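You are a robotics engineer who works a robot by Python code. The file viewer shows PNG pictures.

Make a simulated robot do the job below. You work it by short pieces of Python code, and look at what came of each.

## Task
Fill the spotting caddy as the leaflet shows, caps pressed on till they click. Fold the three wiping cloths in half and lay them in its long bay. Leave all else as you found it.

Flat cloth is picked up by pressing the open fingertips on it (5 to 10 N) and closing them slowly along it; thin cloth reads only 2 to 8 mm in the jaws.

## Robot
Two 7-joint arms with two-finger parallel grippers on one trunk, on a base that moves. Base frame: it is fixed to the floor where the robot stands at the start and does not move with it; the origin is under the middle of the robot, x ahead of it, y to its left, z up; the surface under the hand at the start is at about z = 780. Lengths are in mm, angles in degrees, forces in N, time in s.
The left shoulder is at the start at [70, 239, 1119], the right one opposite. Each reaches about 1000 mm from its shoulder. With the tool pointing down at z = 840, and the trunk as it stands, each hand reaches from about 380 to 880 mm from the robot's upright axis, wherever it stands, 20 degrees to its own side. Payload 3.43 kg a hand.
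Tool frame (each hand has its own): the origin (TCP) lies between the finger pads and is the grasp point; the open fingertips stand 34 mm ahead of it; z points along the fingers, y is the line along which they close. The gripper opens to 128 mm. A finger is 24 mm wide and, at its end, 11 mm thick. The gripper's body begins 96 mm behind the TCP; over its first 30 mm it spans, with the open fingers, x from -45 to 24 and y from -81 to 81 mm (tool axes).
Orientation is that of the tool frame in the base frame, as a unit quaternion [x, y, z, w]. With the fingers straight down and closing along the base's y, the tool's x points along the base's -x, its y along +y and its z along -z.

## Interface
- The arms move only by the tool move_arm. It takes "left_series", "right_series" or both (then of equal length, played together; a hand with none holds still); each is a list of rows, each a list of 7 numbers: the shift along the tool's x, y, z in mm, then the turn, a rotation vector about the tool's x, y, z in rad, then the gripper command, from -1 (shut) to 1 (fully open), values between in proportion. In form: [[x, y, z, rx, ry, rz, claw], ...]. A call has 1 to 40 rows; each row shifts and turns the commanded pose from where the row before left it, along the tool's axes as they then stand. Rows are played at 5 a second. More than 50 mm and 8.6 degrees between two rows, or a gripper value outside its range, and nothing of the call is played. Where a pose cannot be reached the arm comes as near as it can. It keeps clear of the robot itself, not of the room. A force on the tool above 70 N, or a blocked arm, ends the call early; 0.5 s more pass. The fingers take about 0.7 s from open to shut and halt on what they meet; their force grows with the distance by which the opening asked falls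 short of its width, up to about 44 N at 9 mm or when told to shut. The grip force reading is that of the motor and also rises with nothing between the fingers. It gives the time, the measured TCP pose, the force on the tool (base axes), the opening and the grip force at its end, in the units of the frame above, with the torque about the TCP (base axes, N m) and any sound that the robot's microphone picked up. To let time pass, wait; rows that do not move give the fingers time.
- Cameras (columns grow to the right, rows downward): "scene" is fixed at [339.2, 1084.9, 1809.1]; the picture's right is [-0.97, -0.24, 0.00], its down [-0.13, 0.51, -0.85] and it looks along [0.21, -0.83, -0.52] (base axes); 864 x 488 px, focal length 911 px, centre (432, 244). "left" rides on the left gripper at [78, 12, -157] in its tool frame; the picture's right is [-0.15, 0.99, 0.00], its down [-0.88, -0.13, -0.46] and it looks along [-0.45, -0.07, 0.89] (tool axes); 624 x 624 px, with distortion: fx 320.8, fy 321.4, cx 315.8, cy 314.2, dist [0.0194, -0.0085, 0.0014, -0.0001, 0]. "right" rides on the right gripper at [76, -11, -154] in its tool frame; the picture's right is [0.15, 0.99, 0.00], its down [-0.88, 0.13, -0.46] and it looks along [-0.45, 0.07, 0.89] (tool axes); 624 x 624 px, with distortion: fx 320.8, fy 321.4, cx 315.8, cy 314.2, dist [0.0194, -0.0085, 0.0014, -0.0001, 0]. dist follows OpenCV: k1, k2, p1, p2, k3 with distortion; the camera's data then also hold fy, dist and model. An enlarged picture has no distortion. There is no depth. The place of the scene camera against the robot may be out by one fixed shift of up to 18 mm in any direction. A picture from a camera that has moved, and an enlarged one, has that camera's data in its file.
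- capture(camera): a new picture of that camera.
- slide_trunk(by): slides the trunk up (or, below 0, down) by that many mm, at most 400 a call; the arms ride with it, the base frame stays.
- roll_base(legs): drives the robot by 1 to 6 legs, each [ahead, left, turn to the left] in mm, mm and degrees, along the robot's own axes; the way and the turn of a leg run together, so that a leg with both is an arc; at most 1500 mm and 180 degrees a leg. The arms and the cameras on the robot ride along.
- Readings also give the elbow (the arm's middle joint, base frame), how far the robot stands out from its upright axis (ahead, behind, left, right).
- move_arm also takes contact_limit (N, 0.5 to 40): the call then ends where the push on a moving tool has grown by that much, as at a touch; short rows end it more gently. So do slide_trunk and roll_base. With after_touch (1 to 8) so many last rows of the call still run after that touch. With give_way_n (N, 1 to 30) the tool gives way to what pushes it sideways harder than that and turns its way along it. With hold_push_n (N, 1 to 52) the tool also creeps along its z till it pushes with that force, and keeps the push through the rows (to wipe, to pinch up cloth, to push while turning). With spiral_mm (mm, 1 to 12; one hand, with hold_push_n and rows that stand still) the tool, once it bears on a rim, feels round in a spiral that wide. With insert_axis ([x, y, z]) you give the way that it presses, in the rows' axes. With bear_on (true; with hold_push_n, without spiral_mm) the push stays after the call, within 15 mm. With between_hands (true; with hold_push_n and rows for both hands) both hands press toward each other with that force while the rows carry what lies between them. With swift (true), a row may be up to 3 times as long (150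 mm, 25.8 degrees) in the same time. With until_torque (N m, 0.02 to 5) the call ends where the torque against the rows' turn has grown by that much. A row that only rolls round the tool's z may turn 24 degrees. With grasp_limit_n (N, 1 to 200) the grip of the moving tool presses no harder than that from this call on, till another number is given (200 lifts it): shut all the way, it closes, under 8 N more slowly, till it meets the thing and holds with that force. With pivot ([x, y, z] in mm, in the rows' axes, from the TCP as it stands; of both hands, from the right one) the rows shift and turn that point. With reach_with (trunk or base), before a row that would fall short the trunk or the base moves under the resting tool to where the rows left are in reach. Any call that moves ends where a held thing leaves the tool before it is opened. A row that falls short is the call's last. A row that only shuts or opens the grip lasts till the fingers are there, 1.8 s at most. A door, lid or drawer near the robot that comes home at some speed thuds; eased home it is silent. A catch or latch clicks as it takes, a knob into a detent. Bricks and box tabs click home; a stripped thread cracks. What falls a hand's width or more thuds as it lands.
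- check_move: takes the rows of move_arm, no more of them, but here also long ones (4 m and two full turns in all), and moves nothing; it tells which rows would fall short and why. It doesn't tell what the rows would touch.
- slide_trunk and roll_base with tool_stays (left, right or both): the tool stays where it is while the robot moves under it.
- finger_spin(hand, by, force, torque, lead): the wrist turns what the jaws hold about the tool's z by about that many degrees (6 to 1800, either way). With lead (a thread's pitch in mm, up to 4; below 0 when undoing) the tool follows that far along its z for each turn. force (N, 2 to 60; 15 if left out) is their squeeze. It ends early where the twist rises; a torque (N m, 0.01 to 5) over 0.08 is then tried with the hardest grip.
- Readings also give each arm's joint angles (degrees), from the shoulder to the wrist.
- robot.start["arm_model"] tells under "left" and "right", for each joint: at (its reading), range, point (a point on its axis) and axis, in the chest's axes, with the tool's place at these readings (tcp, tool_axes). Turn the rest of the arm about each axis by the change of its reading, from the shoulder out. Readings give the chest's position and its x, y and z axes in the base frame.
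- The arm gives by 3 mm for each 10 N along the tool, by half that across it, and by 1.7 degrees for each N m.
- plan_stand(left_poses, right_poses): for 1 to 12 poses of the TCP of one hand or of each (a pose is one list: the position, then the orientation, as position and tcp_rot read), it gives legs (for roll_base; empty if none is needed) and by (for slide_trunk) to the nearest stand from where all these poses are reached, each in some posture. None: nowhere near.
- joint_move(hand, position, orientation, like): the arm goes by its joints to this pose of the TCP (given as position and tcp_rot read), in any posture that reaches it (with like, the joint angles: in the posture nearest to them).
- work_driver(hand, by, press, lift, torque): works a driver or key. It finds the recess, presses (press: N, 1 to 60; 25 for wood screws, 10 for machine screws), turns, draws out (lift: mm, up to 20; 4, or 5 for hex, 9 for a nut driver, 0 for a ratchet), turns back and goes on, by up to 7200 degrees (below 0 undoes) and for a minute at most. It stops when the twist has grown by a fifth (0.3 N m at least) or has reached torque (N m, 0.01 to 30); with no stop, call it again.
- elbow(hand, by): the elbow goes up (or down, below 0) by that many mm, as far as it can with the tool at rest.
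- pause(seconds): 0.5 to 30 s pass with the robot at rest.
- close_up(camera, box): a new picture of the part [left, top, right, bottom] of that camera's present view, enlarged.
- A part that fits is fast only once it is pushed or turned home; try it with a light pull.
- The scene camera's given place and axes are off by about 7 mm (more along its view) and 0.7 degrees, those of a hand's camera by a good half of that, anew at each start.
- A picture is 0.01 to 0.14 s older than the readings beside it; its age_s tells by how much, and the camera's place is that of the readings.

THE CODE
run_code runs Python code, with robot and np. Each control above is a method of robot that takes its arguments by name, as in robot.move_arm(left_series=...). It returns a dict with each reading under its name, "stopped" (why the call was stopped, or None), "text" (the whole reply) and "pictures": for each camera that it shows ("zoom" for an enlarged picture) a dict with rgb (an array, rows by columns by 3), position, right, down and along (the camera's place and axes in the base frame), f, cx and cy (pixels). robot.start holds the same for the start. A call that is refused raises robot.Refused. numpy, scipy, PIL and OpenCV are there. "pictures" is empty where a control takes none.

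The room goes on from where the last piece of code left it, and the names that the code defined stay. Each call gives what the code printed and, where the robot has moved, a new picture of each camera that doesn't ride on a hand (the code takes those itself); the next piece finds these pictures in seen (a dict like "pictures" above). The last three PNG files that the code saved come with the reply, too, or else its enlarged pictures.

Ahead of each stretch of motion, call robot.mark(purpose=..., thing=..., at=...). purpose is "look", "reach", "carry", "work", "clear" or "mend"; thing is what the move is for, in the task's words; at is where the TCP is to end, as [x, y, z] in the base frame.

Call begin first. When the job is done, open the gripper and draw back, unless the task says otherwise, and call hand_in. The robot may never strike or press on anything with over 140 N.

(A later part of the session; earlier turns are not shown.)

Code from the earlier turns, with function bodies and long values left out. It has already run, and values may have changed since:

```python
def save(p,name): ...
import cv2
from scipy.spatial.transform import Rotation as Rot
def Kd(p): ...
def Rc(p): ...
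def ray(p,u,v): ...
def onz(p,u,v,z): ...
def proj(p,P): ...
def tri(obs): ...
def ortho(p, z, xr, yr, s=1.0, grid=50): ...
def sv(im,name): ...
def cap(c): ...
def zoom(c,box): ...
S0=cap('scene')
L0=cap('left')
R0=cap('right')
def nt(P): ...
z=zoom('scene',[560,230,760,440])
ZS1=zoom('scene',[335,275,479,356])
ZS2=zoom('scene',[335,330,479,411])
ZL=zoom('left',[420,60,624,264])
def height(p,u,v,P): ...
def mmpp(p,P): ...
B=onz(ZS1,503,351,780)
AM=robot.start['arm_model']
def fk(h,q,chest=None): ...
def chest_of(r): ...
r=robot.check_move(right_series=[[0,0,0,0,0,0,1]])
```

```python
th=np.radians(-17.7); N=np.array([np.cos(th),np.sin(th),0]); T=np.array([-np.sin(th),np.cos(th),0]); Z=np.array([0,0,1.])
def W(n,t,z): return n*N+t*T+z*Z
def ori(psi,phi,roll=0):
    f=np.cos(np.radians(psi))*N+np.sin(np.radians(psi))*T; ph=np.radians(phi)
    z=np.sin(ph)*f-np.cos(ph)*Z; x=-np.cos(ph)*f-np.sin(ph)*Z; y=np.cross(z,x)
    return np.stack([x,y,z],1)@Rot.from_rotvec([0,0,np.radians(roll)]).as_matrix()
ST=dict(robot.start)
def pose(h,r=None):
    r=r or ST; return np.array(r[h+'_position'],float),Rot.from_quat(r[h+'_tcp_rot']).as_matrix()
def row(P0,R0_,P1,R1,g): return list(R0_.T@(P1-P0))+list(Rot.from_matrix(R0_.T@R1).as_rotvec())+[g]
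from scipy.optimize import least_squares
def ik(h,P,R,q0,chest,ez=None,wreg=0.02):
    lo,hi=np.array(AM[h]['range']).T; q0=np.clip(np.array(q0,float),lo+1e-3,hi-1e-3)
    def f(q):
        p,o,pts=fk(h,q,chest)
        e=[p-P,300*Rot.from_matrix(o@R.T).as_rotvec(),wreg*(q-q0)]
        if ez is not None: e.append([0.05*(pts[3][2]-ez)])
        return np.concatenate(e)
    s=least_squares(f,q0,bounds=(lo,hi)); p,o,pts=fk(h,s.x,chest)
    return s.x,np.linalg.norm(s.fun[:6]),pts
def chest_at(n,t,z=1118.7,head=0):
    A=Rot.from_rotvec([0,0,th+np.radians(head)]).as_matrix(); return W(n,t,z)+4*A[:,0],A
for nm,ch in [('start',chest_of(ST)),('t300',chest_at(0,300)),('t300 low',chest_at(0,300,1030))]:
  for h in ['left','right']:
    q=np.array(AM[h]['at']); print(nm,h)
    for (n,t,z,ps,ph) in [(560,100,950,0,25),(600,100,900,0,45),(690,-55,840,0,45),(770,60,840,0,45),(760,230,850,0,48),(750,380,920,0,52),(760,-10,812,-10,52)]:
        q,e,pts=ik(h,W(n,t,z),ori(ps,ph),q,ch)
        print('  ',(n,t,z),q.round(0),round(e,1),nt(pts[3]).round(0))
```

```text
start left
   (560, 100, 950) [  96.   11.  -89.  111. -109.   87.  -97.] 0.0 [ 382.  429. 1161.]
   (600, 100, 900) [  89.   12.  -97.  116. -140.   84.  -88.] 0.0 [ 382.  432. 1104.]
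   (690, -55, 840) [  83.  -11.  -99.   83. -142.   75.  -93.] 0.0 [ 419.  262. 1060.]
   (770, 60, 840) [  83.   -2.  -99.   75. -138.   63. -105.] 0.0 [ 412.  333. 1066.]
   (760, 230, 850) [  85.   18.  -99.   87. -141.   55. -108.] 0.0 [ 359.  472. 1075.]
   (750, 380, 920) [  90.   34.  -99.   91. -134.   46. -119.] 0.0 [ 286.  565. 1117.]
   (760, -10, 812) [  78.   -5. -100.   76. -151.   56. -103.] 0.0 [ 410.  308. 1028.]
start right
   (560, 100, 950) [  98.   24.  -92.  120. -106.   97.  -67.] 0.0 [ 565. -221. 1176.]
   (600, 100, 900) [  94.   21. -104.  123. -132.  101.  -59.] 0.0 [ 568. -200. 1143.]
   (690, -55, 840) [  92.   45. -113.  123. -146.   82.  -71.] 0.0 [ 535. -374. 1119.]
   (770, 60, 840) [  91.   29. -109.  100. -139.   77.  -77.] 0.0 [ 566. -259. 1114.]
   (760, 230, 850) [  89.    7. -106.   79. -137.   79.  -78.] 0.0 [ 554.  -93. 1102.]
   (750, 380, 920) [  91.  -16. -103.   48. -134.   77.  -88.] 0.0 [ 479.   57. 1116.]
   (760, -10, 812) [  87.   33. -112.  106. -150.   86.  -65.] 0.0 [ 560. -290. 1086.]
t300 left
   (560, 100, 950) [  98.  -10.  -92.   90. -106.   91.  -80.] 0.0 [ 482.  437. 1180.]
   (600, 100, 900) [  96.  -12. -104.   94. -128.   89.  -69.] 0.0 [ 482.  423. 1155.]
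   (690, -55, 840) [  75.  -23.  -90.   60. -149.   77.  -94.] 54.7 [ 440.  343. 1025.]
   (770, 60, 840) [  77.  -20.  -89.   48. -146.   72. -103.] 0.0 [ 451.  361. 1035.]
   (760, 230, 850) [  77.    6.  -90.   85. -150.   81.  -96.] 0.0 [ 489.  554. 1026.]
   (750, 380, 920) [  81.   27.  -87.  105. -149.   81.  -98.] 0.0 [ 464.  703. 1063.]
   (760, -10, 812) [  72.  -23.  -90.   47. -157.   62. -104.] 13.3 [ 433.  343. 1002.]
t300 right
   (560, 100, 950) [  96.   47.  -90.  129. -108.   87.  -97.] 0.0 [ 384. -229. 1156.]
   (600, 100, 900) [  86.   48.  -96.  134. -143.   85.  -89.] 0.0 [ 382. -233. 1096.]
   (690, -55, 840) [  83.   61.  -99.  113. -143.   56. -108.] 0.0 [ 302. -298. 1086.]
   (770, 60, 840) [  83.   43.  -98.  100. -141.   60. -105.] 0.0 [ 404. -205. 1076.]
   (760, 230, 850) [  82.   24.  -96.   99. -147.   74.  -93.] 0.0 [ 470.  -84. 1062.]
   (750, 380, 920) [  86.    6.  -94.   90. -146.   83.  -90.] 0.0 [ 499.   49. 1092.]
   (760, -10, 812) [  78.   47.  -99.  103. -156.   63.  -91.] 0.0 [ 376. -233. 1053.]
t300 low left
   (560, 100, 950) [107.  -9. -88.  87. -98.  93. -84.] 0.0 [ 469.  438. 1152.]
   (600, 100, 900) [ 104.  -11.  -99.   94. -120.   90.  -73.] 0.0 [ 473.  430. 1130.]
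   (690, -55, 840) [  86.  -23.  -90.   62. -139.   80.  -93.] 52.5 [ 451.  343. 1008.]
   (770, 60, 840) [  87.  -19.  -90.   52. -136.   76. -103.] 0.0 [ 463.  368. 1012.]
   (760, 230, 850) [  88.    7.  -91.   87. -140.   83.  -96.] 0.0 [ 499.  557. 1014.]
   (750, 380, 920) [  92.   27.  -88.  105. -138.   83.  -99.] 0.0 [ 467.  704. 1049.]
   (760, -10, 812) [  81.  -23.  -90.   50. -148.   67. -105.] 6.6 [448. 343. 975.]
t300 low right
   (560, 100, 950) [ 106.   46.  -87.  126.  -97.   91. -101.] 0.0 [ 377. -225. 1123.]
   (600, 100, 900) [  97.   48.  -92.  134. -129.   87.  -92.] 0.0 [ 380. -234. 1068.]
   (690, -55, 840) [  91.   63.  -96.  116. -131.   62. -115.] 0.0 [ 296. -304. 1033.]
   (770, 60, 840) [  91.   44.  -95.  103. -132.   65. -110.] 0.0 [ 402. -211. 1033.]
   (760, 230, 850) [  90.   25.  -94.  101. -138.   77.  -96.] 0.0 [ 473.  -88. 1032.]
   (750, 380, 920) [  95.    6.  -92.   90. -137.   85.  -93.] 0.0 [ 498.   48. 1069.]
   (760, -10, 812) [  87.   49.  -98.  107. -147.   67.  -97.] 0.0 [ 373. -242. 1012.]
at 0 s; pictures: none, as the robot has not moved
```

```python
from scipy.spatial.transform import Slerp
GR={'left':1.0,'right':1.0}
def gw(w): return float(np.clip(w/64-1,-1,1))
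def dense(P0,R0_,g0,wps,blend=25):
    # wps: list of (P,R,g[,speed]) ; returns dense samples of a corner-rounded path with a cost coordinate
    Ps=[np.array(P0,float)];Rs=[R0_];gs=[g0];vs=[]
    for w in wps:
        Ps.append(np.array(w[0],float) if w[0] is not None else Ps[-1]);Rs.append(w[1] if w[1] is not None else Rs[-1]);gs.append(w[2] if len(w)>2 and w[2] is not None else gs[-1]);vs.append(w[3] if len(w)>3 else 40)
    # knots in 'row time'
    tk=[0]
    for i in range(len(wps)):
        d=np.linalg.norm(Ps[i+1]-Ps[i]);a=np.degrees(Rot.from_matrix(Rs[i].T@Rs[i+1]).magnitude())
        tk.append(tk[-1]+max(d/vs[i],a/7.0,0.3))
    return np.array(tk),np.array(Ps),Rot.from_matrix(np.array(Rs)),np.array(gs)
def sample(tk,Ps,Rs,gs,n=None,sm=1.0):
    # box-smoothed (sm rows) time law: eases ends and rounds corners
    Tt=tk[-1]; n=n or int(np.ceil(Tt+sm)); sl=Slerp(tk,Rs); out=[]
    for k in range(1,n+1):
        tc=k*(Tt+sm)/n; ts=np.clip(np.linspace(tc-sm,tc,9),0,Tt)
        P=np.stack([np.interp(ts,tk,Ps[:,j]) for j in range(3)],1).mean(0); R=sl(ts).mean().as_matrix(); g=float(np.interp(np.clip(tc,0,Tt),tk,gs))
        out.append((P,R,g))
    return out
def torows(P0,R0_,sam):
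    rows=[]
    for P,R,g in sam: rows.append([float(x) for x in row(P0,R0_,P,R,g)]);P0,R0_=P,R
    return rows
def plan(left=None,right=None,sm=1.5):
    D={h:dense(*pose(h),GR[h],w) for h,w in (('left',left),('right',right)) if w}
    n=max(int(np.ceil(d[0][-1]+sm)) for d in D.values())
    return {h:sample(*d,n=n,sm=sm) for h,d in D.items()}
def show(r,hs=('left','right')):
    print('t',r.get('time_s'),'stopped',r.get('stopped'))
    for h in hs:
        if h+'_position' in r: print(h,'ntz',nt(r[h+'_position']),'F',nt(r[h+'_force']),'w',r[h+'_grip_width'],'gf',r[h+'_grasp_force'],'q',np.array(r[h+'_joint angles']).round(0),'elb',nt(r[h+'_elbow']).round(0))
    known=set(robot.start.keys())
    ex={k:v for k,v in r.items() if k not in known}
    if ex: print(ex)
def upd(r):
    for k,v in r.items():
        if k!='pictures': ST[k]=v
    return r
def run(S,check=False,**kw):
    args={h+'_series':torows(*pose(h),s) for h,s in S.items()}
    if check:
        r=robot.check_move(**args);print(len(list(args.values())[0]),'rows:',r['text']);return r
    r=upd(robot.move_arm(**args,**kw))
    for h,s in S.items(): GR[h]=s[-1][2]
    show(r,S.keys());return r
def go(left=None,right=None,sm=1.5,check=False,**kw): return run(plan(left,right,sm),check,**kw)
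def simq(S):
    for h,s in S.items():
        q=np.array(ST[h+'_joint angles'])
        for i,(P,R,g) in enumerate(s):
            q,e,pts=ik(h,P,R,q,chest_of(ST))
            if i%4==0 or i==len(s)-1: print(h,i,q.round(0),round(e,1),'elb',nt(pts[3]).round(0),'wr',nt(pts[5]).round(0))
S=plan(left=[(W(505,420,1090),ori(22,60),1)],right=[(np.array([515,-235,985.]),ori(17.7,42),gw(60))])
run(S,check=True);simq(S)
```

```text
11 rows: right hand would fall short: row 7, 8, 9, 10 (row 7: joint 4 at its end (1 is at the shoulder); short by 4.0 mm and 1.0 degrees; the last pose is in reach with the trunk moved by -100.0 mm; with reach_with the robot looks for a place from which the rows are in reach)
left 0 [ 97.  33. -83. 118. -82.  96. -95.] 0.0 elb [ 285.  561. 1169.] wr [ 443.  266. 1213.]
left 4 [ 102.   42.  -83.  128. -101.   96.  -93.] 0.0 elb [ 232.  599. 1192.] wr [ 374.  296. 1236.]
left 8 [ 102.   51.  -85.  136. -127.   93.  -93.] 0.0 elb [ 176.  633. 1184.] wr [ 324.  331. 1219.]
left 10 [ 101.   53.  -85.  138. -136.   92.  -94.] 0.0 elb [ 160.  642. 1176.] wr [ 315.  343. 1208.]
right 0 [ 108.   68.  -86.  135.  -72.   99. -112.] 0.0 elb [ 428. -520. 1178.] wr [ 483. -193. 1243.]
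right 4 [ 105.   64.  -86.  141.  -90.   92. -103.] 0.0 elb [ 451. -497. 1179.] wr [ 447. -161. 1222.]
right 8 [ 123.   54. -117.  144. -115.   75.  -86.] 13.4 elb [ 467. -447. 1258.] wr [ 432. -120. 1180.]
right 10 [ 140.   40. -143.  144. -126.   58.  -69.] 17.4 elb [ 445. -384. 1364.] wr [ 431. -109. 1168.]
at 0 s; pictures: scene
```

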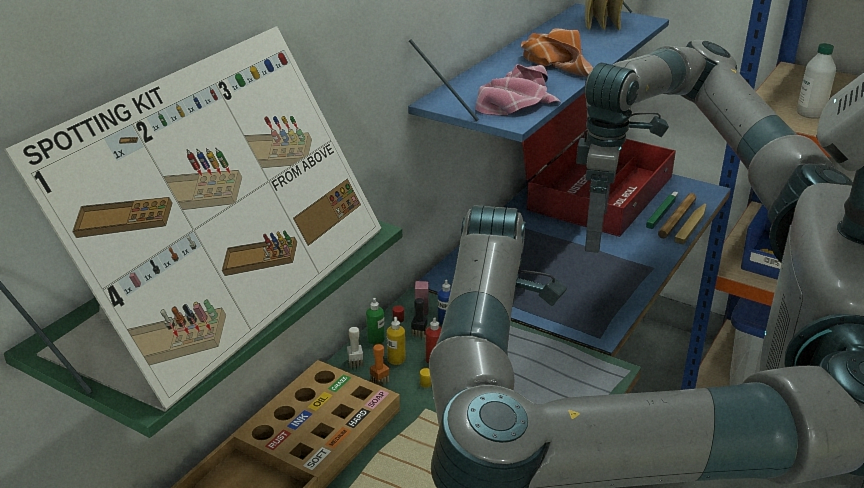

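```python
robot.mark(purpose='look',thing='spotting caddy and the shelf above it',at=list(W(505,420,1090)))
r=go(left=[(W(505,420,1090),ori(15,60),1)])
L1=cap('left');save(L1,'l.png')
```

```text
t 3.6 stopped None
left ntz [ 504.   420.3 1090.8] F [2.5 0.9 1.5] w 128.0 gf 0.1 q [  99.   58.  -82.  138. -134.   84. -101.] elb [ 131.  654. 1164.]
{"left joints allow a turn about the tool's z of": [80.0, -310.0]}
at 4 s; pictures: scene, l.png
```

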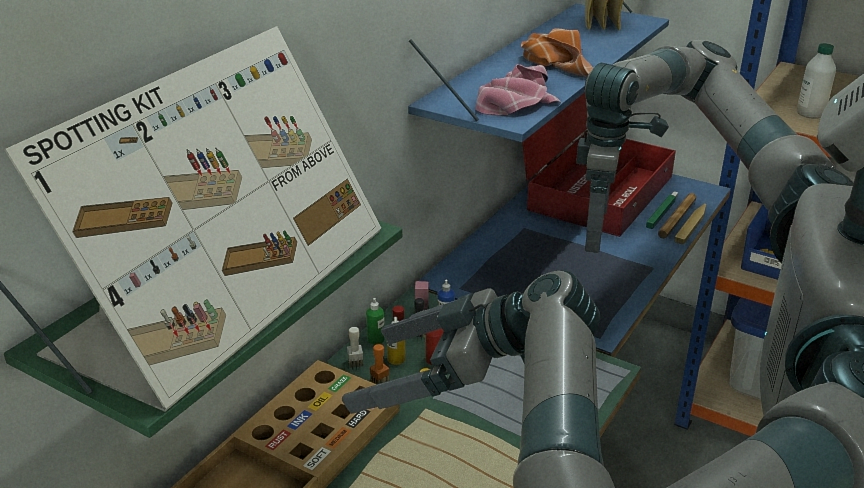

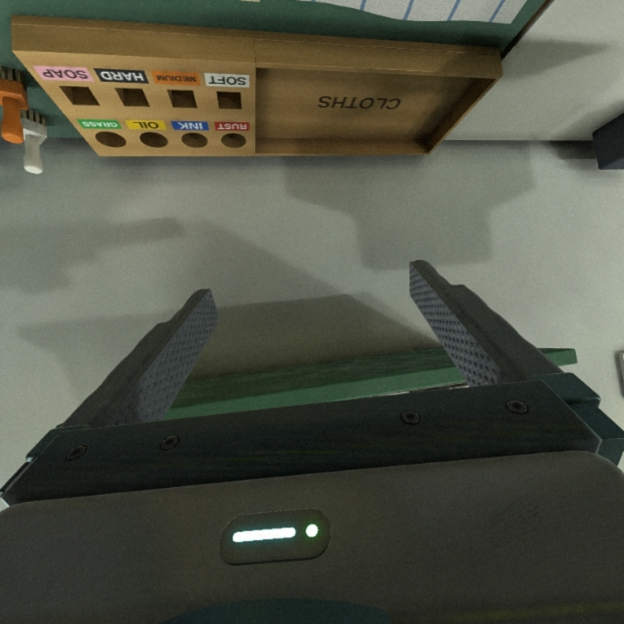

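```python
L1a=zoom('left',[0,0,156,180]);save(L1a,'a.png')
L1b=zoom('left',[130,10,286,166]);save(L1b,'b.png')
L1c=zoom('left',[400,0,624,224]);save(L1c,'c.png')
```

```text
at 4 s; pictures: a.png, b.png, c.png
```

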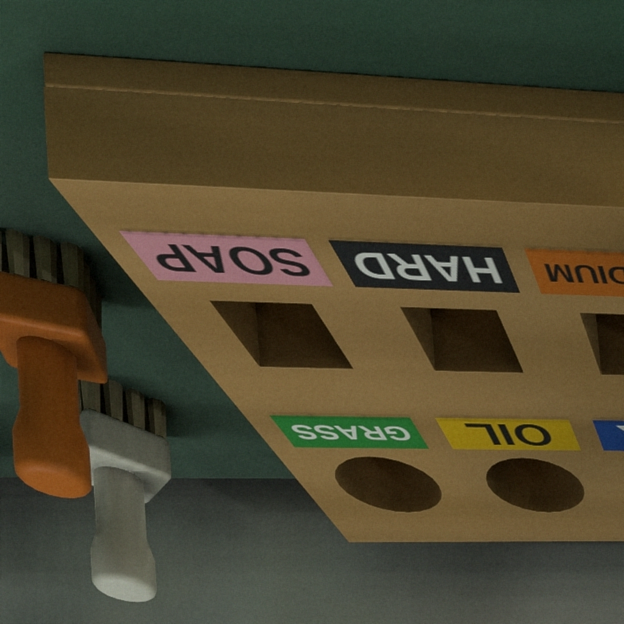

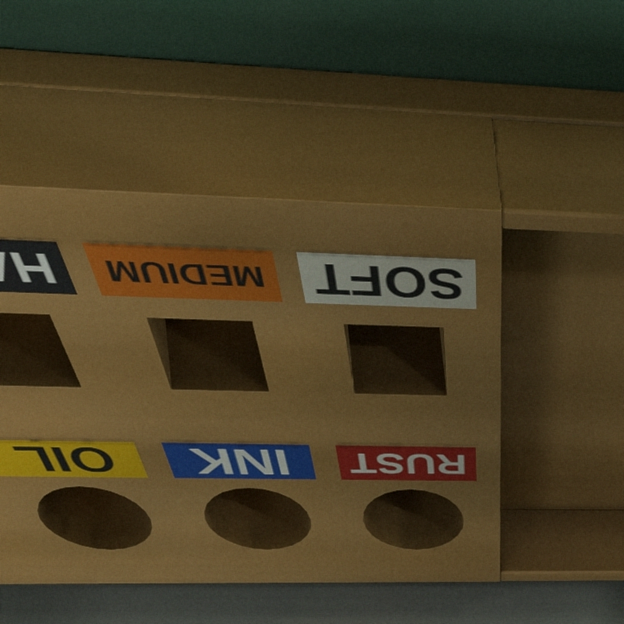

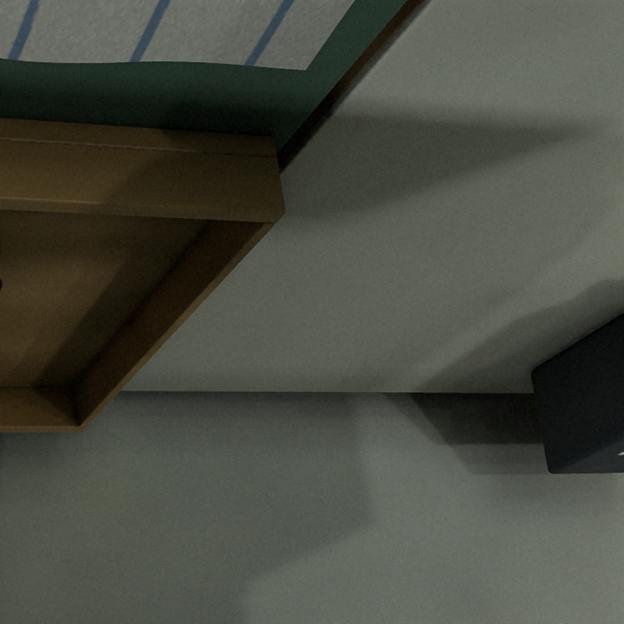

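```python
L1d=zoom('left',[480,290,624,434]);save(L1d,'a.png')
ZS3=zoom('scene',[225,410,369,488]);save(ZS3,'b.png')
ZS4=zoom('scene',[270,350,414,431]);save(ZS4,'c.png')
```

```text
at 4 s; pictures: a.png, b.png, c.png
```

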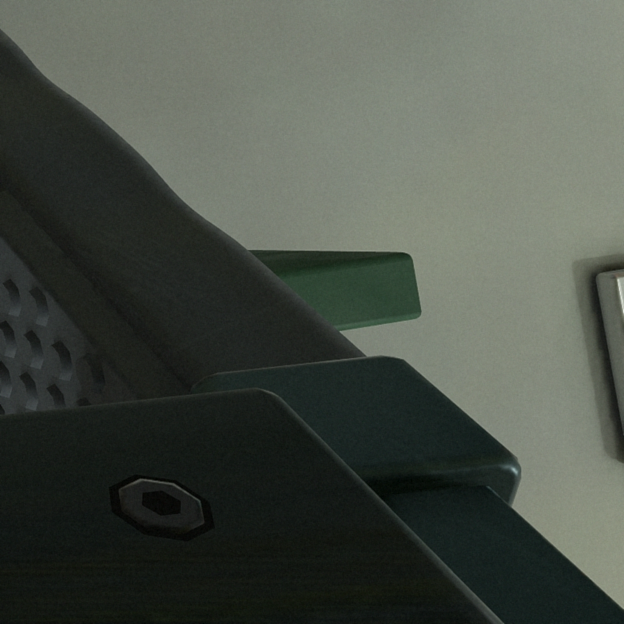

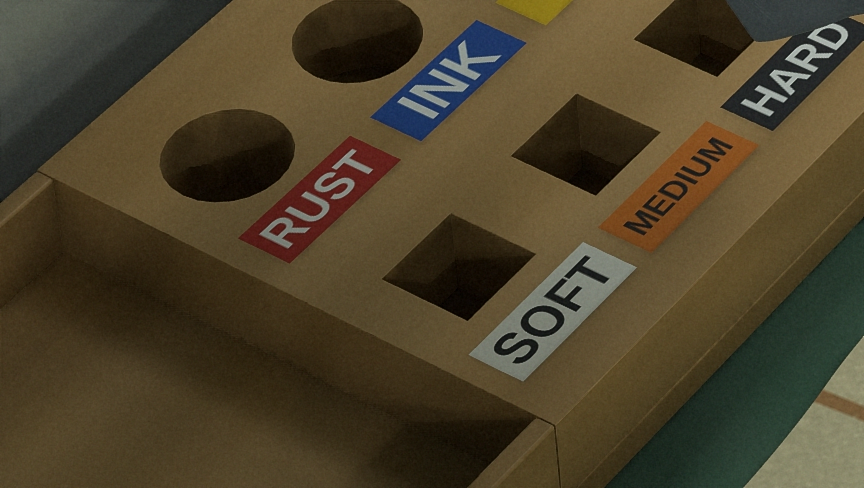

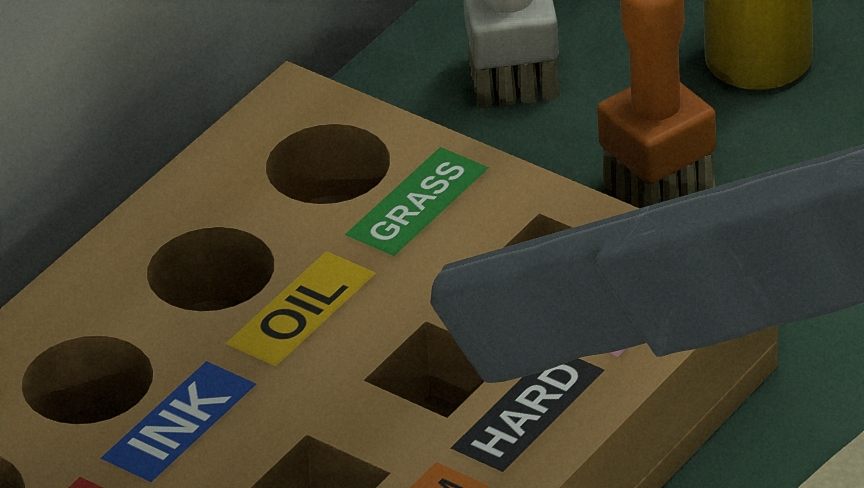

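```python
ZS5=zoom('scene',[120,400,264,481]);save(ZS5,'a.png')
ZS6=zoom('scene',[500,310,680,412]);save(ZS6,'b.png')
R0a=zoom('right',[320,290,470,440]);save(R0a,'c.png')
```

```text
at 4 s; pictures: a.png, b.png, c.png
```

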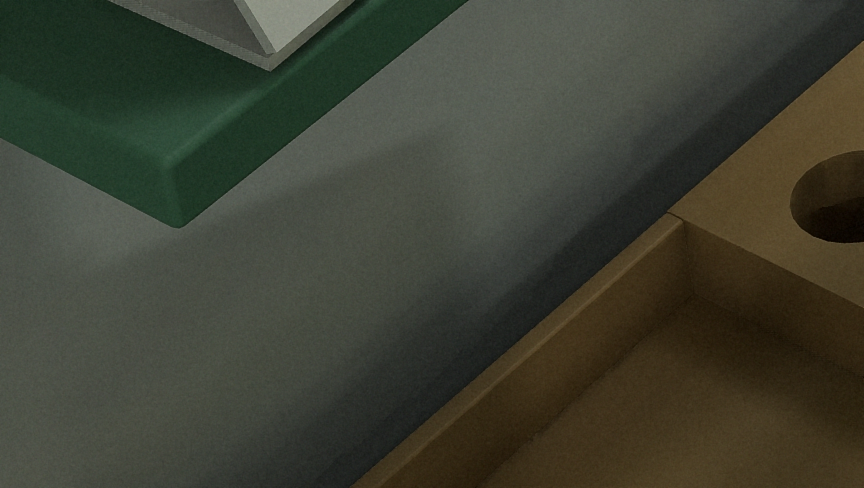

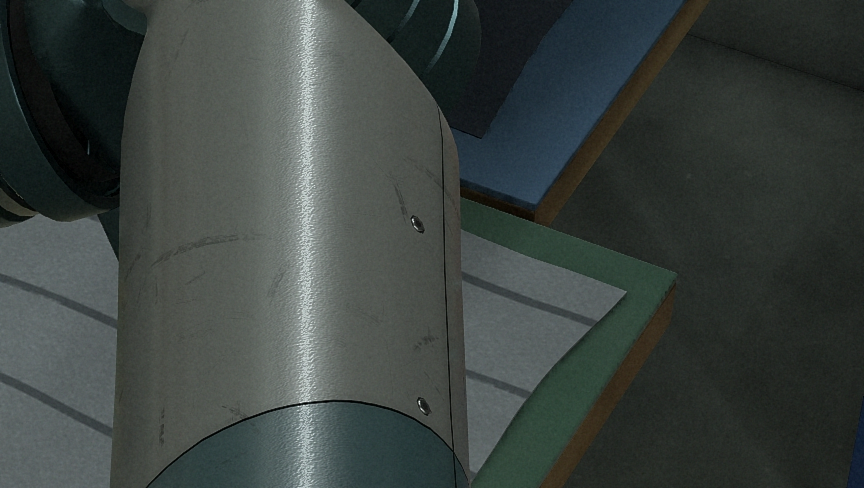

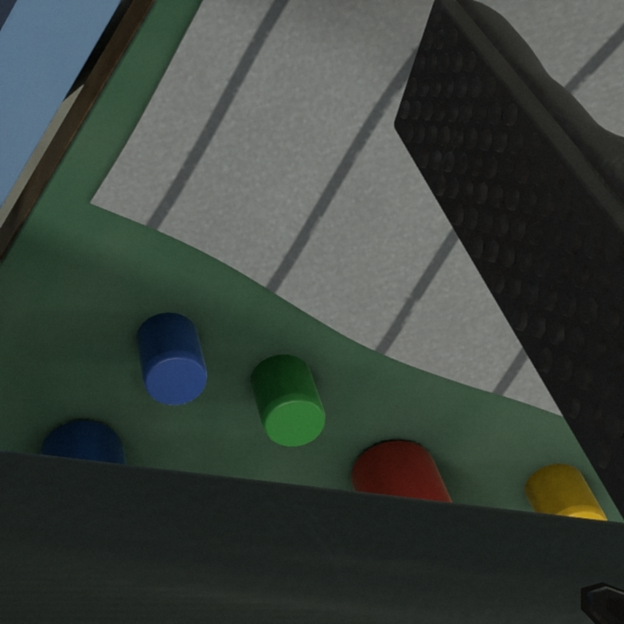

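```python
R0b=zoom('right',[350,120,624,330]);save(R0b,'a.png')
ZS7=zoom('scene',[400,350,544,431]);save(ZS7,'b.png')
im=np.asarray(L0['rgb']).astype(np.uint8)
sv(cv2.resize(im[290:450,0:260],None,fx=4,fy=4,interpolation=cv2.INTER_CUBIC),'c.png')
```

```text
at 4 s; pictures: a.png, b.png, c.png
```

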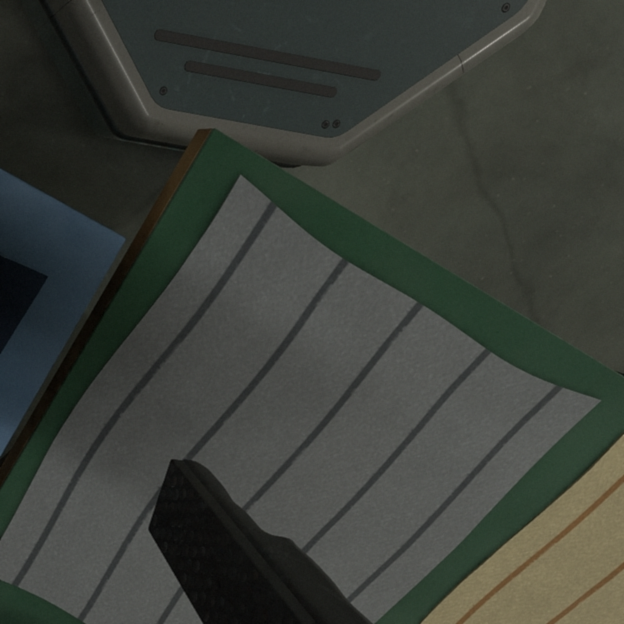

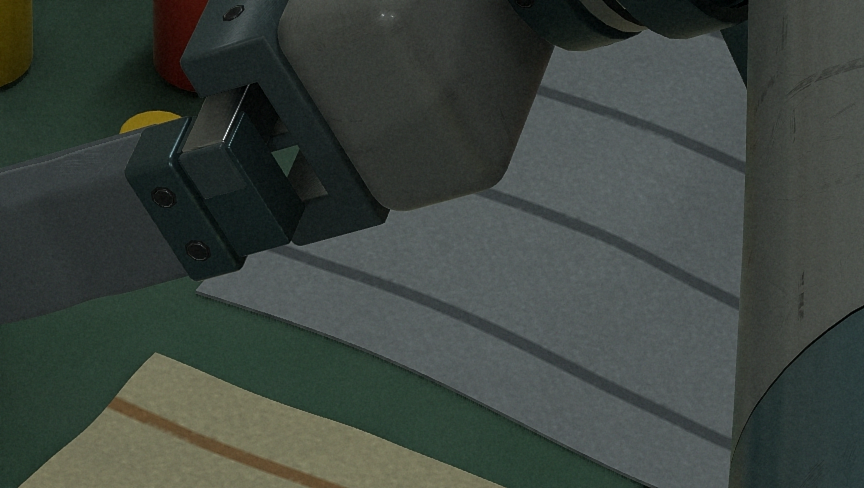

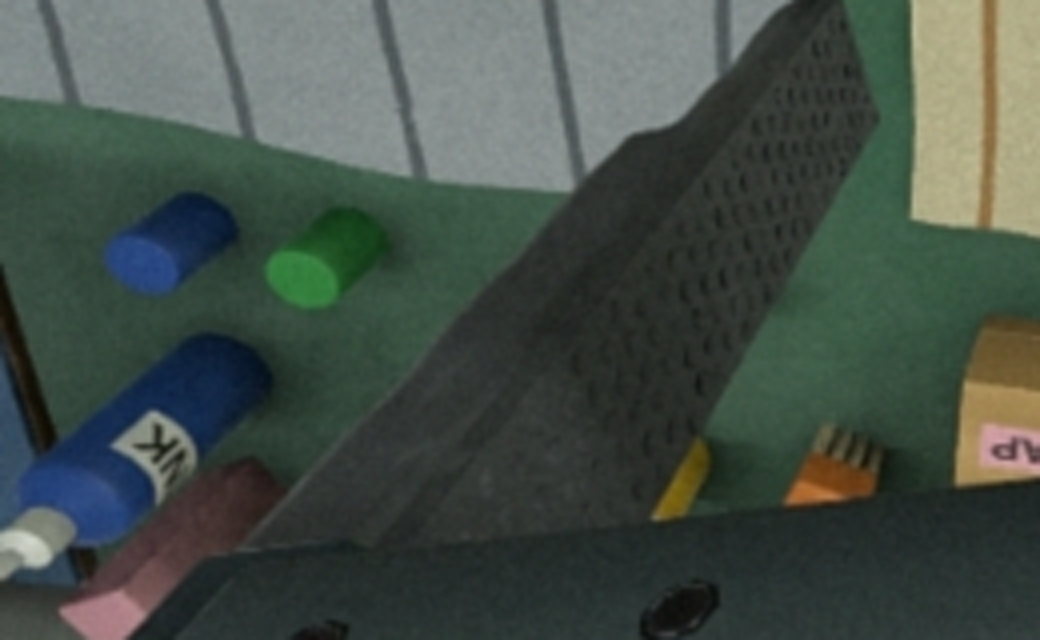

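```python
OBS=[]
def add(cam,p,d,s=0.35):
    for k,(u,v) in d.items(): OBS.append((cam,p,k,u,v,s))
def c4(u,v): return ((u+.5)/4-.5,290+(v+.5)/4-.5)
add('left',L1a,{'cbFR':(45,52),'ctFR':(50,179),'ctBR':(349,541),'s0FR':(210,301),'s0FL':(314,304),'s0BL':(353,368),'s0BR':(259,366),'s1FR':(401,307),'s1FL':(496,310),'s1BL':(523,372),'s1BR':(436,370),'h0':(388,484),'h1':(535,485)})
add('left',L1b,{'s2FR':(147,318),'s2FL':(253,321),'s2BL':(269,391),'s2BR':(172,389),'s3FR':(344,324),'s3FL':(443,327),'s3BL':(447,395),'s3BR':(354,393),'h1':(95,518),'h2':(258,519),'h3':(413,519),'bFL':(501,209),'bBL':(500,581)})
add('left',L1d,{'shT':(422,317),'shB':(412,252)},0.8)
add('scene',ZS5,{'shT':(172,164),'shB':(178,230)},0.8)
add('scene',ZS2,{'s0BR':(150,333),'s0FR':(230,368),'s0FL':(172,423),'s0BL':(92,388),'ctFR':(387,385)})
add('scene',ZS4,{'ctBR':(288,61),'h0':(328,164),'h1':(211,269),'h2':(87,380),'s1BR':(428,321),'s1BL':(364,380),'s1FL':(447,417),'cbFR':(778,367)})
add('scene',ZS3,{'h3':(227,155),'s3BR':(452,213),'s3FR':(535,255),'s3FL':(468,320),'s3BL':(383,279),'s2BR':(578,93),'s2FR':(660,132),'s2FL':(597,195),'s2BL':(512,156),'bFL':(554,426),'bBL':(37,172)})
add('scene',ZS6,{'gFR':(627,292),'tFR':(677,274),'btFL':(535,208),'matFL':(482,138)})
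add('scene',ZS7,{'yBR':(156,352),'gBL':(196,292)})
add('right',R0b,{'gFR':(240,175),'tFR':(216,129),'btFL':(126,239),'matFL':(48,277),'gFL':(601,401)})
add('right',R0a,{'capB':(176,380),'capG':(295,420),'gs1':(152,226),'gs2':(272,291),'gs3':(380,352),'gs4':(499,395),'gBR':(90,203)})
add('left',L0,{'capB':c4(143,263),'capG':c4(302,279),'gs1':c4(72,105),'gs2':c4(249,139),'gs3':c4(420,179),'gs4':c4(578,190),'yBR':c4(912,219),'cbFR':c4(984,316),'ctFR':c4(963,378),'gFL':(216,121)},0.6)
def corr(p,c):
    q=dict(p); R=Rc(p); Rn=Rot.from_rotvec(np.radians(c[3:6])).as_matrix()@R
    q['position']=np.array(p['position'])+R.T@c[:3]; q['right'],q['down'],q['along']=Rn; return q
CAL={k:np.zeros(6) for k in ('scene','left','right')}
FIX={}   # landmark -> (position, sigma) known from the arm
ZT={'cbFR':0,'tFR':0,'gFR':2,'gFL':2,'gs1':2,'gs2':2,'gs3':2,'gs4':2,'yBR':2,'gBL':2,'gBR':2}
def ba(verbose=True):
    global LM,ztab
    names=sorted({o[2] for o in OBS}); X0=[]
    for k in names:
        ob=[(o[1],o[3],o[4]) for o in OBS if o[2]==k]
        cs={tuple(np.round(o[0]['position'])) for o in ob}
        X0.append(tri(ob)[0] if len(cs)>1 else onz(*ob[0],780))
    cams=list(CAL); x0=np.concatenate([np.concatenate([CAL[c] for c in cams]),[780],np.array(X0).ravel()])
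    grp={}
    for o in OBS: grp.setdefault(id(o[1]),[]).append(o)
    def f(x):
        C={c:x[6*i:6*i+6] for i,c in enumerate(cams)}; zt=x[18]; X=dict(zip(names,x[19:].reshape(-1,3))); e=[]
        for g in grp.values():
            cam,p=g[0][:2]; f0=910.6 if cam=='scene' else 320.8
            uv=proj(corr(p,C[cam]),[X[o[2]] for o in g])
            e.append(((uv-np.array([[o[3],o[4]] for o in g]))*f0/p['f']/np.array([[o[5]] for o in g])).ravel())
        e+= [C['scene']/np.array([10,10,14,.5,.5,.5]),C['left']/np.array([2.5,2.5,4,.3,.3,.3]),C['right']/np.array([2.5,2.5,4,.3,.3,.3]),[(zt-780)/5]]
        e.append([(X[k][2]-zt-d)/0.7 for k,d in ZT.items() if k in X])
        for k,(P,s) in FIX.items(): e.append((X[k]-P)/s)
        return np.concatenate(e)
    s=least_squares(f,x0,loss='soft_l1',f_scale=2,x_scale='jac')
    for i,c in enumerate(cams): CAL[c]=s.x[6*i:6*i+6]
    ztab=s.x[18]; LM=dict(zip(names,s.x[19:].reshape(-1,3)))
    cov=np.linalg.pinv(s.jac.T@s.jac); sd=np.sqrt(np.diag(cov))
    if verbose:
        print('rms',np.sqrt(np.mean(s.fun**2)),'ztab',ztab,sd[18]);print({c:list(CAL[c].round(2)) for c in CAL})
        i=0
        for g in grp.values():
            for o in g:
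                if np.abs(s.fun[i:i+2]).max()>2.5: print('  big',o[0],o[2],s.fun[i:i+2])
                i+=2
    return dict(zip(names,sd[19:].reshape(-1,3)))
SD=ba()
for k in LM: print(k,nt(LM[k]),SD[k])
```

```text
rms 0.3928225434135911 ztab 781.2121144745871 2.1733961394136396
{'scene': [np.float64(1.01), np.float64(2.95), np.float64(3.53), np.float64(0.11), np.float64(0.48), np.float64(-0.07)], 'left': [np.float64(1.44), np.float64(1.62), np.float64(-5.61), np.float64(-0.37), np.float64(-0.38), np.float64(0.35)], 'right': [np.float64(-1.44), np.float64(0.61), np.float64(-9.71), np.float64(-0.1), np.float64(0.09), np.float64(-0.16)]}
bBL [809.3 422.7 820. ] [3.7 2.9 2.6]
bFL [642.5 421.6 818.6] [3.  2.6 2.5]
btFL [ 405.9 -120.4  779.5] [1.9 2.3 2.4]
capB [645.9 -43.4 805.3] [1.7 2.6 2.1]
capG [643.3   2.8 805.4] [1.7 2.5 2.1]
cbFR [644.  205.8 781.1] [2.5 2.4 2.2]
ctBR [810.2 206.4 818.2] [3.3 3.1 2.6]
ctFR [643.  205.6 817.8] [2.5 2.5 2.3]
gBL [612.4 153.2 783.2] [2.3 2.6 2.3]
gBR [607.6 -95.5 783.2] [1.7 2.7 2.3]
gFL [362.1 159.4 783. ] [2.1 2.4 2.3]
gFR [357.5 -88.2 783.1] [2.  2.2 2.2]
gs1 [606.8 -71.8 783. ] [1.6 2.6 2.2]
gs2 [611.1 -21.3 783.4] [1.7 2.5 2.2]
gs3 [617.3  27.9 783.2] [1.8 2.5 2.2]
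gs4 [613.7  76.9 783.9] [1.9 2.5 2.3]
h0 [773.5 235.3 817.3] [3.2 2.9 2.5]
h1 [772.8 287.8 818.3] [3.3 2.7 2.5]
h2 [772.4 340.1 818.8] [3.4 2.7 2.5]
h3 [772.2 392.  819.1] [3.5 2.8 2.5]
matFL [ 438.7 -146.7  781.8] [1.8 2.4 2.4]
s0BL [710.  249.4 818.5] [2.9 2.7 2.4]
s0BR [710.7 221.7 817.7] [2.9 2.8 2.4]
s0FL [683.  249.8 818.4] [2.8 2.6 2.4]
s0FR [684.  221.5 817.3] [2.8 2.7 2.4]
s1BL [710.4 301.3 818.3] [3.1 2.6 2.4]
s1BR [709.2 274.6 819.1] [3.  2.6 2.4]
s1FL [683.1 301.2 818.3] [2.9 2.5 2.4]
s1FR [ 363.2  376.  1075.6] [1.5 1.9 1.6]
s2BL [709.6 353.7 819.3] [3.2 2.6 2.4]
s2BR [709.3 326.4 819.4] [3.1 2.6 2.4]
s2FL [681.9 353.8 819.6] [3.1 2.5 2.4]
s2FR [683.  326.1 818.6] [3.  2.5 2.4]
s3BL [709.1 405.7 819.9] [3.3 2.6 2.5]
s3BR [709.4 378.2 819.6] [3.2 2.6 2.5]
s3FL [682.1 405.5 819.5] [3.2 2.6 2.5]
s3FR [682.7 378.2 818.9] [3.1 2.6 2.5]
shB [ 603.   708.7 1150.6] [3.2 4.  2.7]
shT [ 602.1  707.6 1165.5] [3.2 4.  2.8]
tFR [ 346.3 -109.7  781.2] [2.1 2.2 2.2]
yBR [608.6 180.1 783.3] [2.3 2.4 2.3]
at 4 s; pictures: none, as the robot has not moved
```

```python
LF=zoom('left',[180,240,450,345]);RF=zoom('right',[180,240,450,345])
def fingermarks(p,h,w=128):
    P,R=pose(h); return {(sx,sy):P+R@np.array([12*sx,w/2*sy,34]) for sx in(-1,1) for sy in(-1,1)}
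out=[]
for p,h in ((LF,'left'),(RF,'right')):
    im=np.asarray(p['rgb']).astype(np.uint8).copy()
    im=np.clip((im/255.)**0.6*255,0,255).astype(np.uint8)
    im=cv2.resize(im,None,fx=2,fy=2,interpolation=cv2.INTER_CUBIC)[400:850]
    for k,X in fingermarks(p,h).items():
        for q,c in ((p,(255,0,0)),(corr(p,CAL[h]),(0,255,255))):
            u,v=proj(q,X)[0]; cv2.circle(im,(int(2*u),int(2*v-400)),3,c,-1)
        print(h,k,proj(p,X)*2-[0,400])
    out.append(im)
sv(np.vstack(out),'a.png')
```

```text
left (-1, -1) [[193.1 336.4]]
left (-1, 1) [[1087.4  216.5]]
left (1, -1) [[144.4 183.1]]
left (1, 1) [[1086.2   49.9]]
right (-1, -1) [[152.9 219.2]]
right (-1, 1) [[1055.7  340.2]]
right (1, -1) [[153.7  50.9]]
right (1, 1) [[1104.6  185.8]]
at 4 s; pictures: a.png
```

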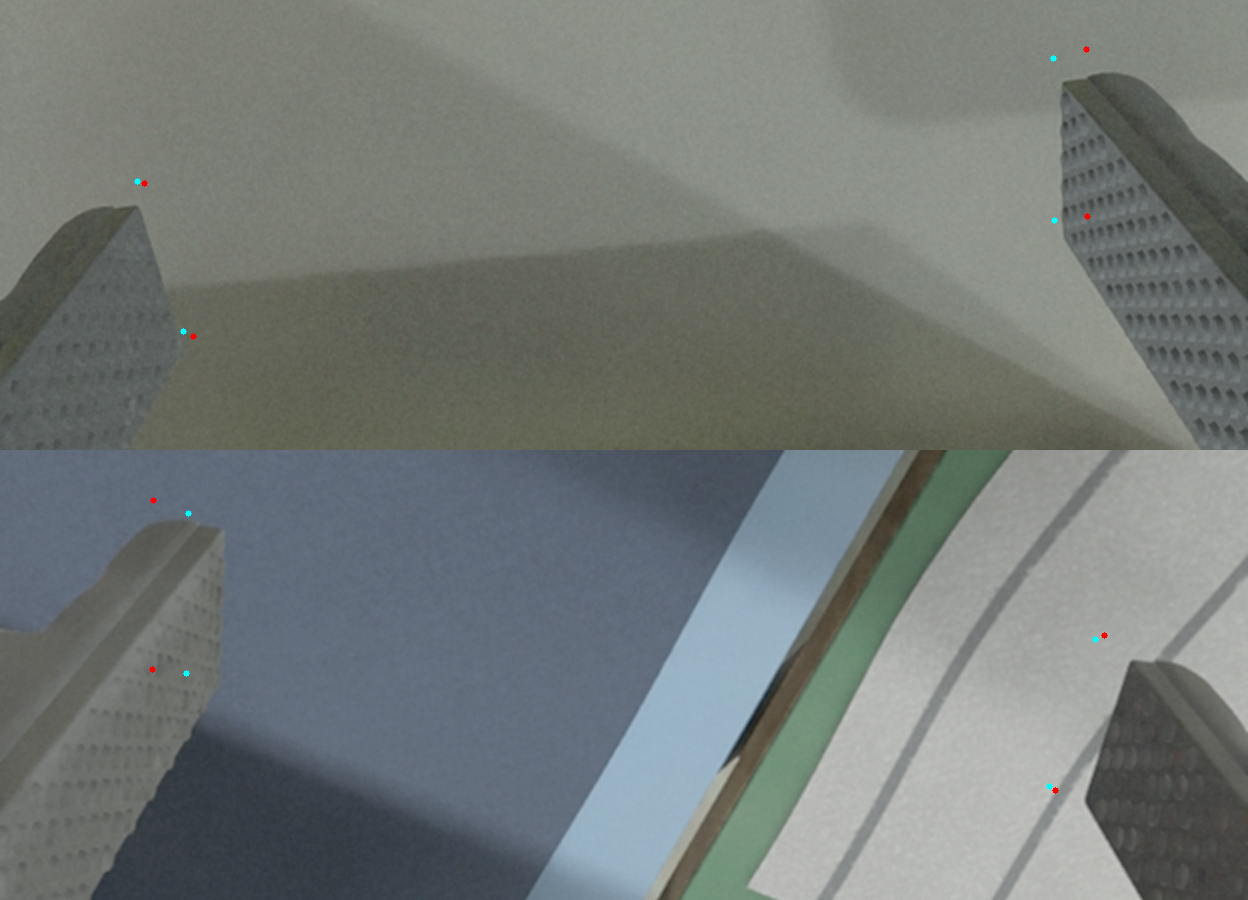

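```python
def f2(u,v): return (u/2,(v+400)/2)
for h,p,d in (('left',LF,{(-1,-1):(181,355),(1,-1):(138,206),(1,1):(1062,82),(-1,1):(1063,236)}),('right',RF,{(1,-1):(224,79),(-1,-1):(220,236),(1,1):(1131,210),(-1,1):(1086,352)})):
    fm=fingermarks(p,h)
    for k,uv in d.items():
        nm='fin%s%d%d'%(h,k[0],k[1]); add(h,p,{nm:f2(*uv)},0.4); FIX[nm]=(fm[k],1.5)
OBS[:]=[o for o in OBS if o[2]!='s1FR']
def ba(verbose=True):
    global LM,ztab
    names=sorted({o[2] for o in OBS}); X0=[]
    for k in names:
        ob=[(corr(o[1],CAL[o[0]]),o[3],o[4]) for o in OBS if o[2]==k]
        cs={tuple(np.round(o[0]['position'])) for o in ob}
        X0.append(FIX[k][0] if k in FIX else tri(ob)[0] if len(cs)>1 else onz(*ob[0],800))
    cams=list(CAL); x0=np.concatenate([np.concatenate([CAL[c] for c in cams]),[780],np.array(X0).ravel()])
    grp={}
    for o in OBS: grp.setdefault(id(o[1]),[]).append(o)
    def f(x):
        C={c:x[6*i:6*i+6] for i,c in enumerate(cams)}; zt=x[18]; X=dict(zip(names,x[19:].reshape(-1,3))); e=[]
        for g in grp.values():
            cam,p=g[0][:2]; f0=910.6 if cam=='scene' else 320.8
            uv=proj(corr(p,C[cam]),[X[o[2]] for o in g])
            e.append(((uv-np.array([[o[3],o[4]] for o in g]))*f0/p['f']/np.array([[o[5]] for o in g])).ravel())
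        e+= [C['scene']/np.array([10,10,14,.5,.5,.5]),C['left']/np.array([3,3,7,.4,.4,.4]),C['right']/np.array([3,3,7,.4,.4,.4]),[(zt-780)/5]]
        e.append([(X[k][2]-zt-d)/0.7 for k,d in ZT.items() if k in X])
        for k,(P,s) in FIX.items(): e.append((X[k]-P)/s)
        return np.concatenate(e)
    s=least_squares(f,x0,loss='soft_l1',f_scale=2,x_scale='jac',max_nfev=30)
    for i,c in enumerate(cams): CAL[c]=s.x[6*i:6*i+6]
    ztab=s.x[18]; LM=dict(zip(names,s.x[19:].reshape(-1,3)))
    cov=np.linalg.pinv(s.jac.T@s.jac); sd=np.sqrt(np.diag(cov))
    if verbose:
        print('rms %.2f ztab %.1f +- %.1f'%(np.sqrt(np.mean(s.fun**2)),ztab,sd[18]));print({c:[round(float(v),2) for v in CAL[c]] for c in CAL})
        i=0
        for g in grp.values():
            for o in g:
                if np.abs(s.fun[i:i+2]).max()>2.5: print('  big',o[0],o[2],s.fun[i:i+2])
                i+=2
    return dict(zip(names,sd[19:].reshape(-1,3)))
SD=ba()
for k in ['h0','h3','capB','shB']: print(k,nt(LM[k]),SD[k])
for k in FIX: h='left' if 'left' in k else 'right'; print(k,pose(h)[1].T@(LM[k]-FIX[k][0]))
S=plan(left=[(np.array([545,270,950.]),ori(17.7-35,45),gw(40))],right=[(np.array([565,-240,935.]),ori(17.7,45),gw(54))])
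run(S,check=True);simq(S)
```

```text
rms 0.36 ztab 777.8 +- 1.4
{'scene': [0.16, 3.73, -1.25, 0.11, 0.39, 0.05], 'left': [1.17, -0.26, -6.14, -0.55, -0.28, 0.44], 'right': [-6.51, -0.57, -10.87, -0.4, -0.02, -0.04]}
h0 [773.7 233.3 813.2] [2.6 1.8 1.9]
h3 [772.6 390.7 814.7] [3.  1.4 1.7]
capB [645.7 -47.4 802.1] [1.2 1.2 1.4]
shB [ 603.7  709.3 1147.4] [2.7 2.7 1.8]
finleft-1-1 [-0.5 -1.2 -0.7]
finleft1-1 [-0.6 -0.8 -0.5]
finleft11 [-0.5  0.6 -0.3]
finleft-11 [0.4 0.6 0. ]
finright1-1 [ 0.2 -0.2  0. ]
finright-1-1 [ 0.4 -0.2  0.1]
finright11 [-0.2  0.8 -0.4]
finright-11 [ 0.5  1.1 -0.2]
8 rows: every row is in reach
left 0 [  98.   58.  -82.  138. -133.   82. -103.] 0.0 elb [ 126.  657. 1159.] wr [ 304.  373. 1205.]
left 4 [  92.   70.  -87.  138. -124.   59. -127.] 0.0 elb [  40.  677. 1128.] wr [ 280.  440. 1149.]
left 7 [  90.   74.  -90.  135. -114.   50. -145.] 0.0 elb [  10.  679. 1118.] wr [ 278.  473. 1117.]
right 0 [ 107.   68.  -87.  135.  -74.   98. -112.] 0.0 elb [ 429. -518. 1177.] wr [ 482. -190. 1240.]
right 4 [  98.   61.  -90.  141. -111.   86.  -99.] 0.0 elb [ 471. -477. 1153.] wr [ 457. -140. 1166.]
right 7 [  90.   55.  -94.  141. -138.   85.  -92.] 0.0 elb [ 498. -442. 1117.] wr [ 452. -108. 1102.]
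at 4 s; pictures: scene
```

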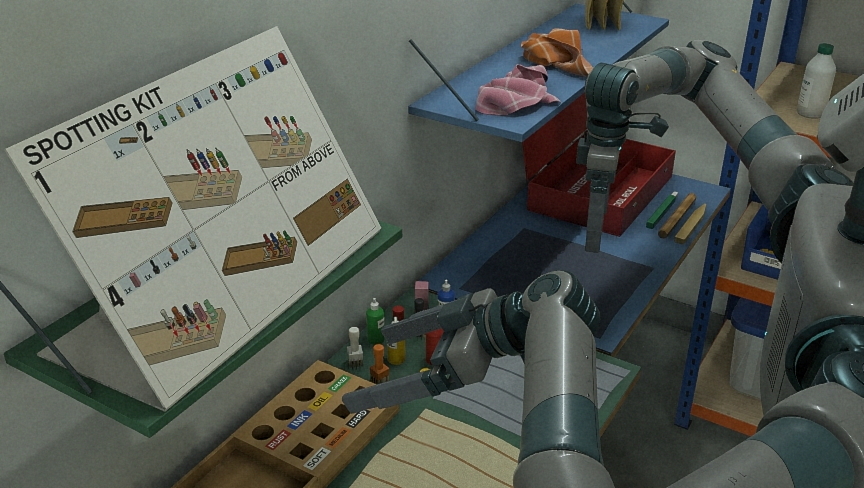

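```python
robot.mark(purpose='reach',thing='red RUST bottle',at=[565,-240,935])
r=go(left=[(np.array([555,250,950.]),ori(17.7-28,45),gw(40))],right=[(np.array([565,-240,935.]),ori(17.7,45),gw(54))])
R1=cap('right');save(R1,'a.png')
R1a=zoom('right',[200,60,480,340]);save(R1a,'b.png')
L2=cap('left');save(L2,'c.png')
```

```text
t 5.9 stopped None
left ntz [452.9 407.4 949.1] F [1.4 1.9 2.1] w 40.1 gf 0.0 q [  88.   70.  -88.  138. -123.   58. -130.] elb [  46.  676. 1113.]
right ntz [611.1 -55.3 935.6] F [-2.2  2.1  1.6] w 54.0 gf 0.1 q [  91.   55.  -94.  142. -138.   86.  -91.] elb [ 500. -441. 1119.]
{"left joints allow a turn about the tool's z of": [50.0, -310.0], "right joints allow a turn about the tool's z of": [300.0, -110.0]}
at 6 s; pictures: scene, a.png, b.png, c.png
```

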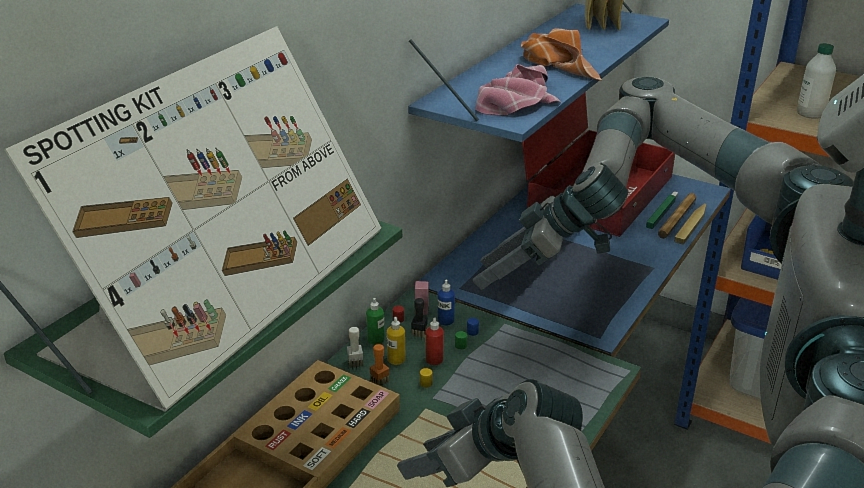

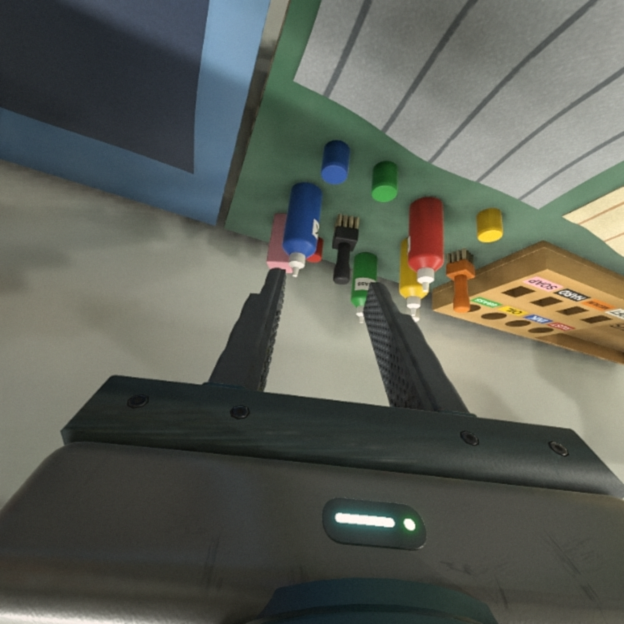

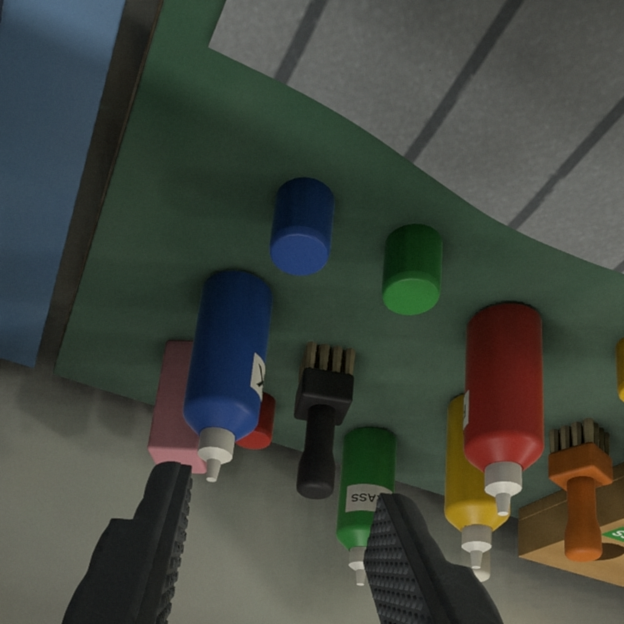

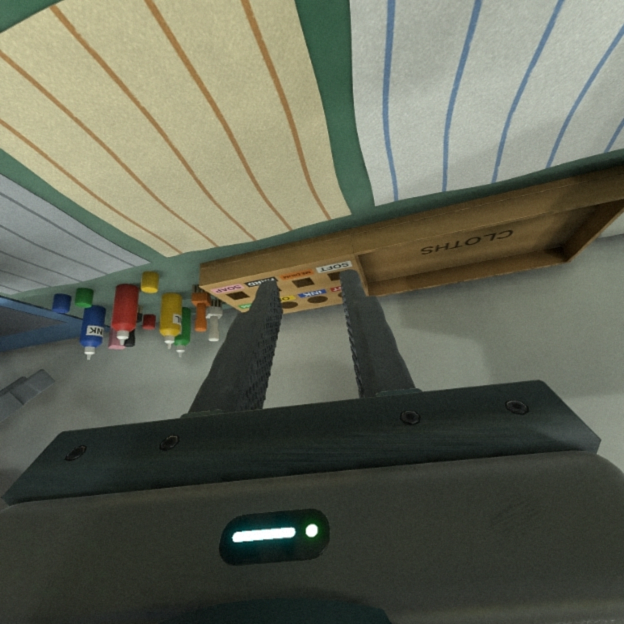

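```python
R1b=zoom('right',[430,190,624,384]);save(R1b,'a.png')
L2a=zoom('left',[45,225,245,385]);save(L2a,'b.png')
ZS8=zoom('scene',[365,275,545,395]);save(ZS8,'c.png')
```

```text
at 6 s; pictures: a.png, b.png, c.png
```

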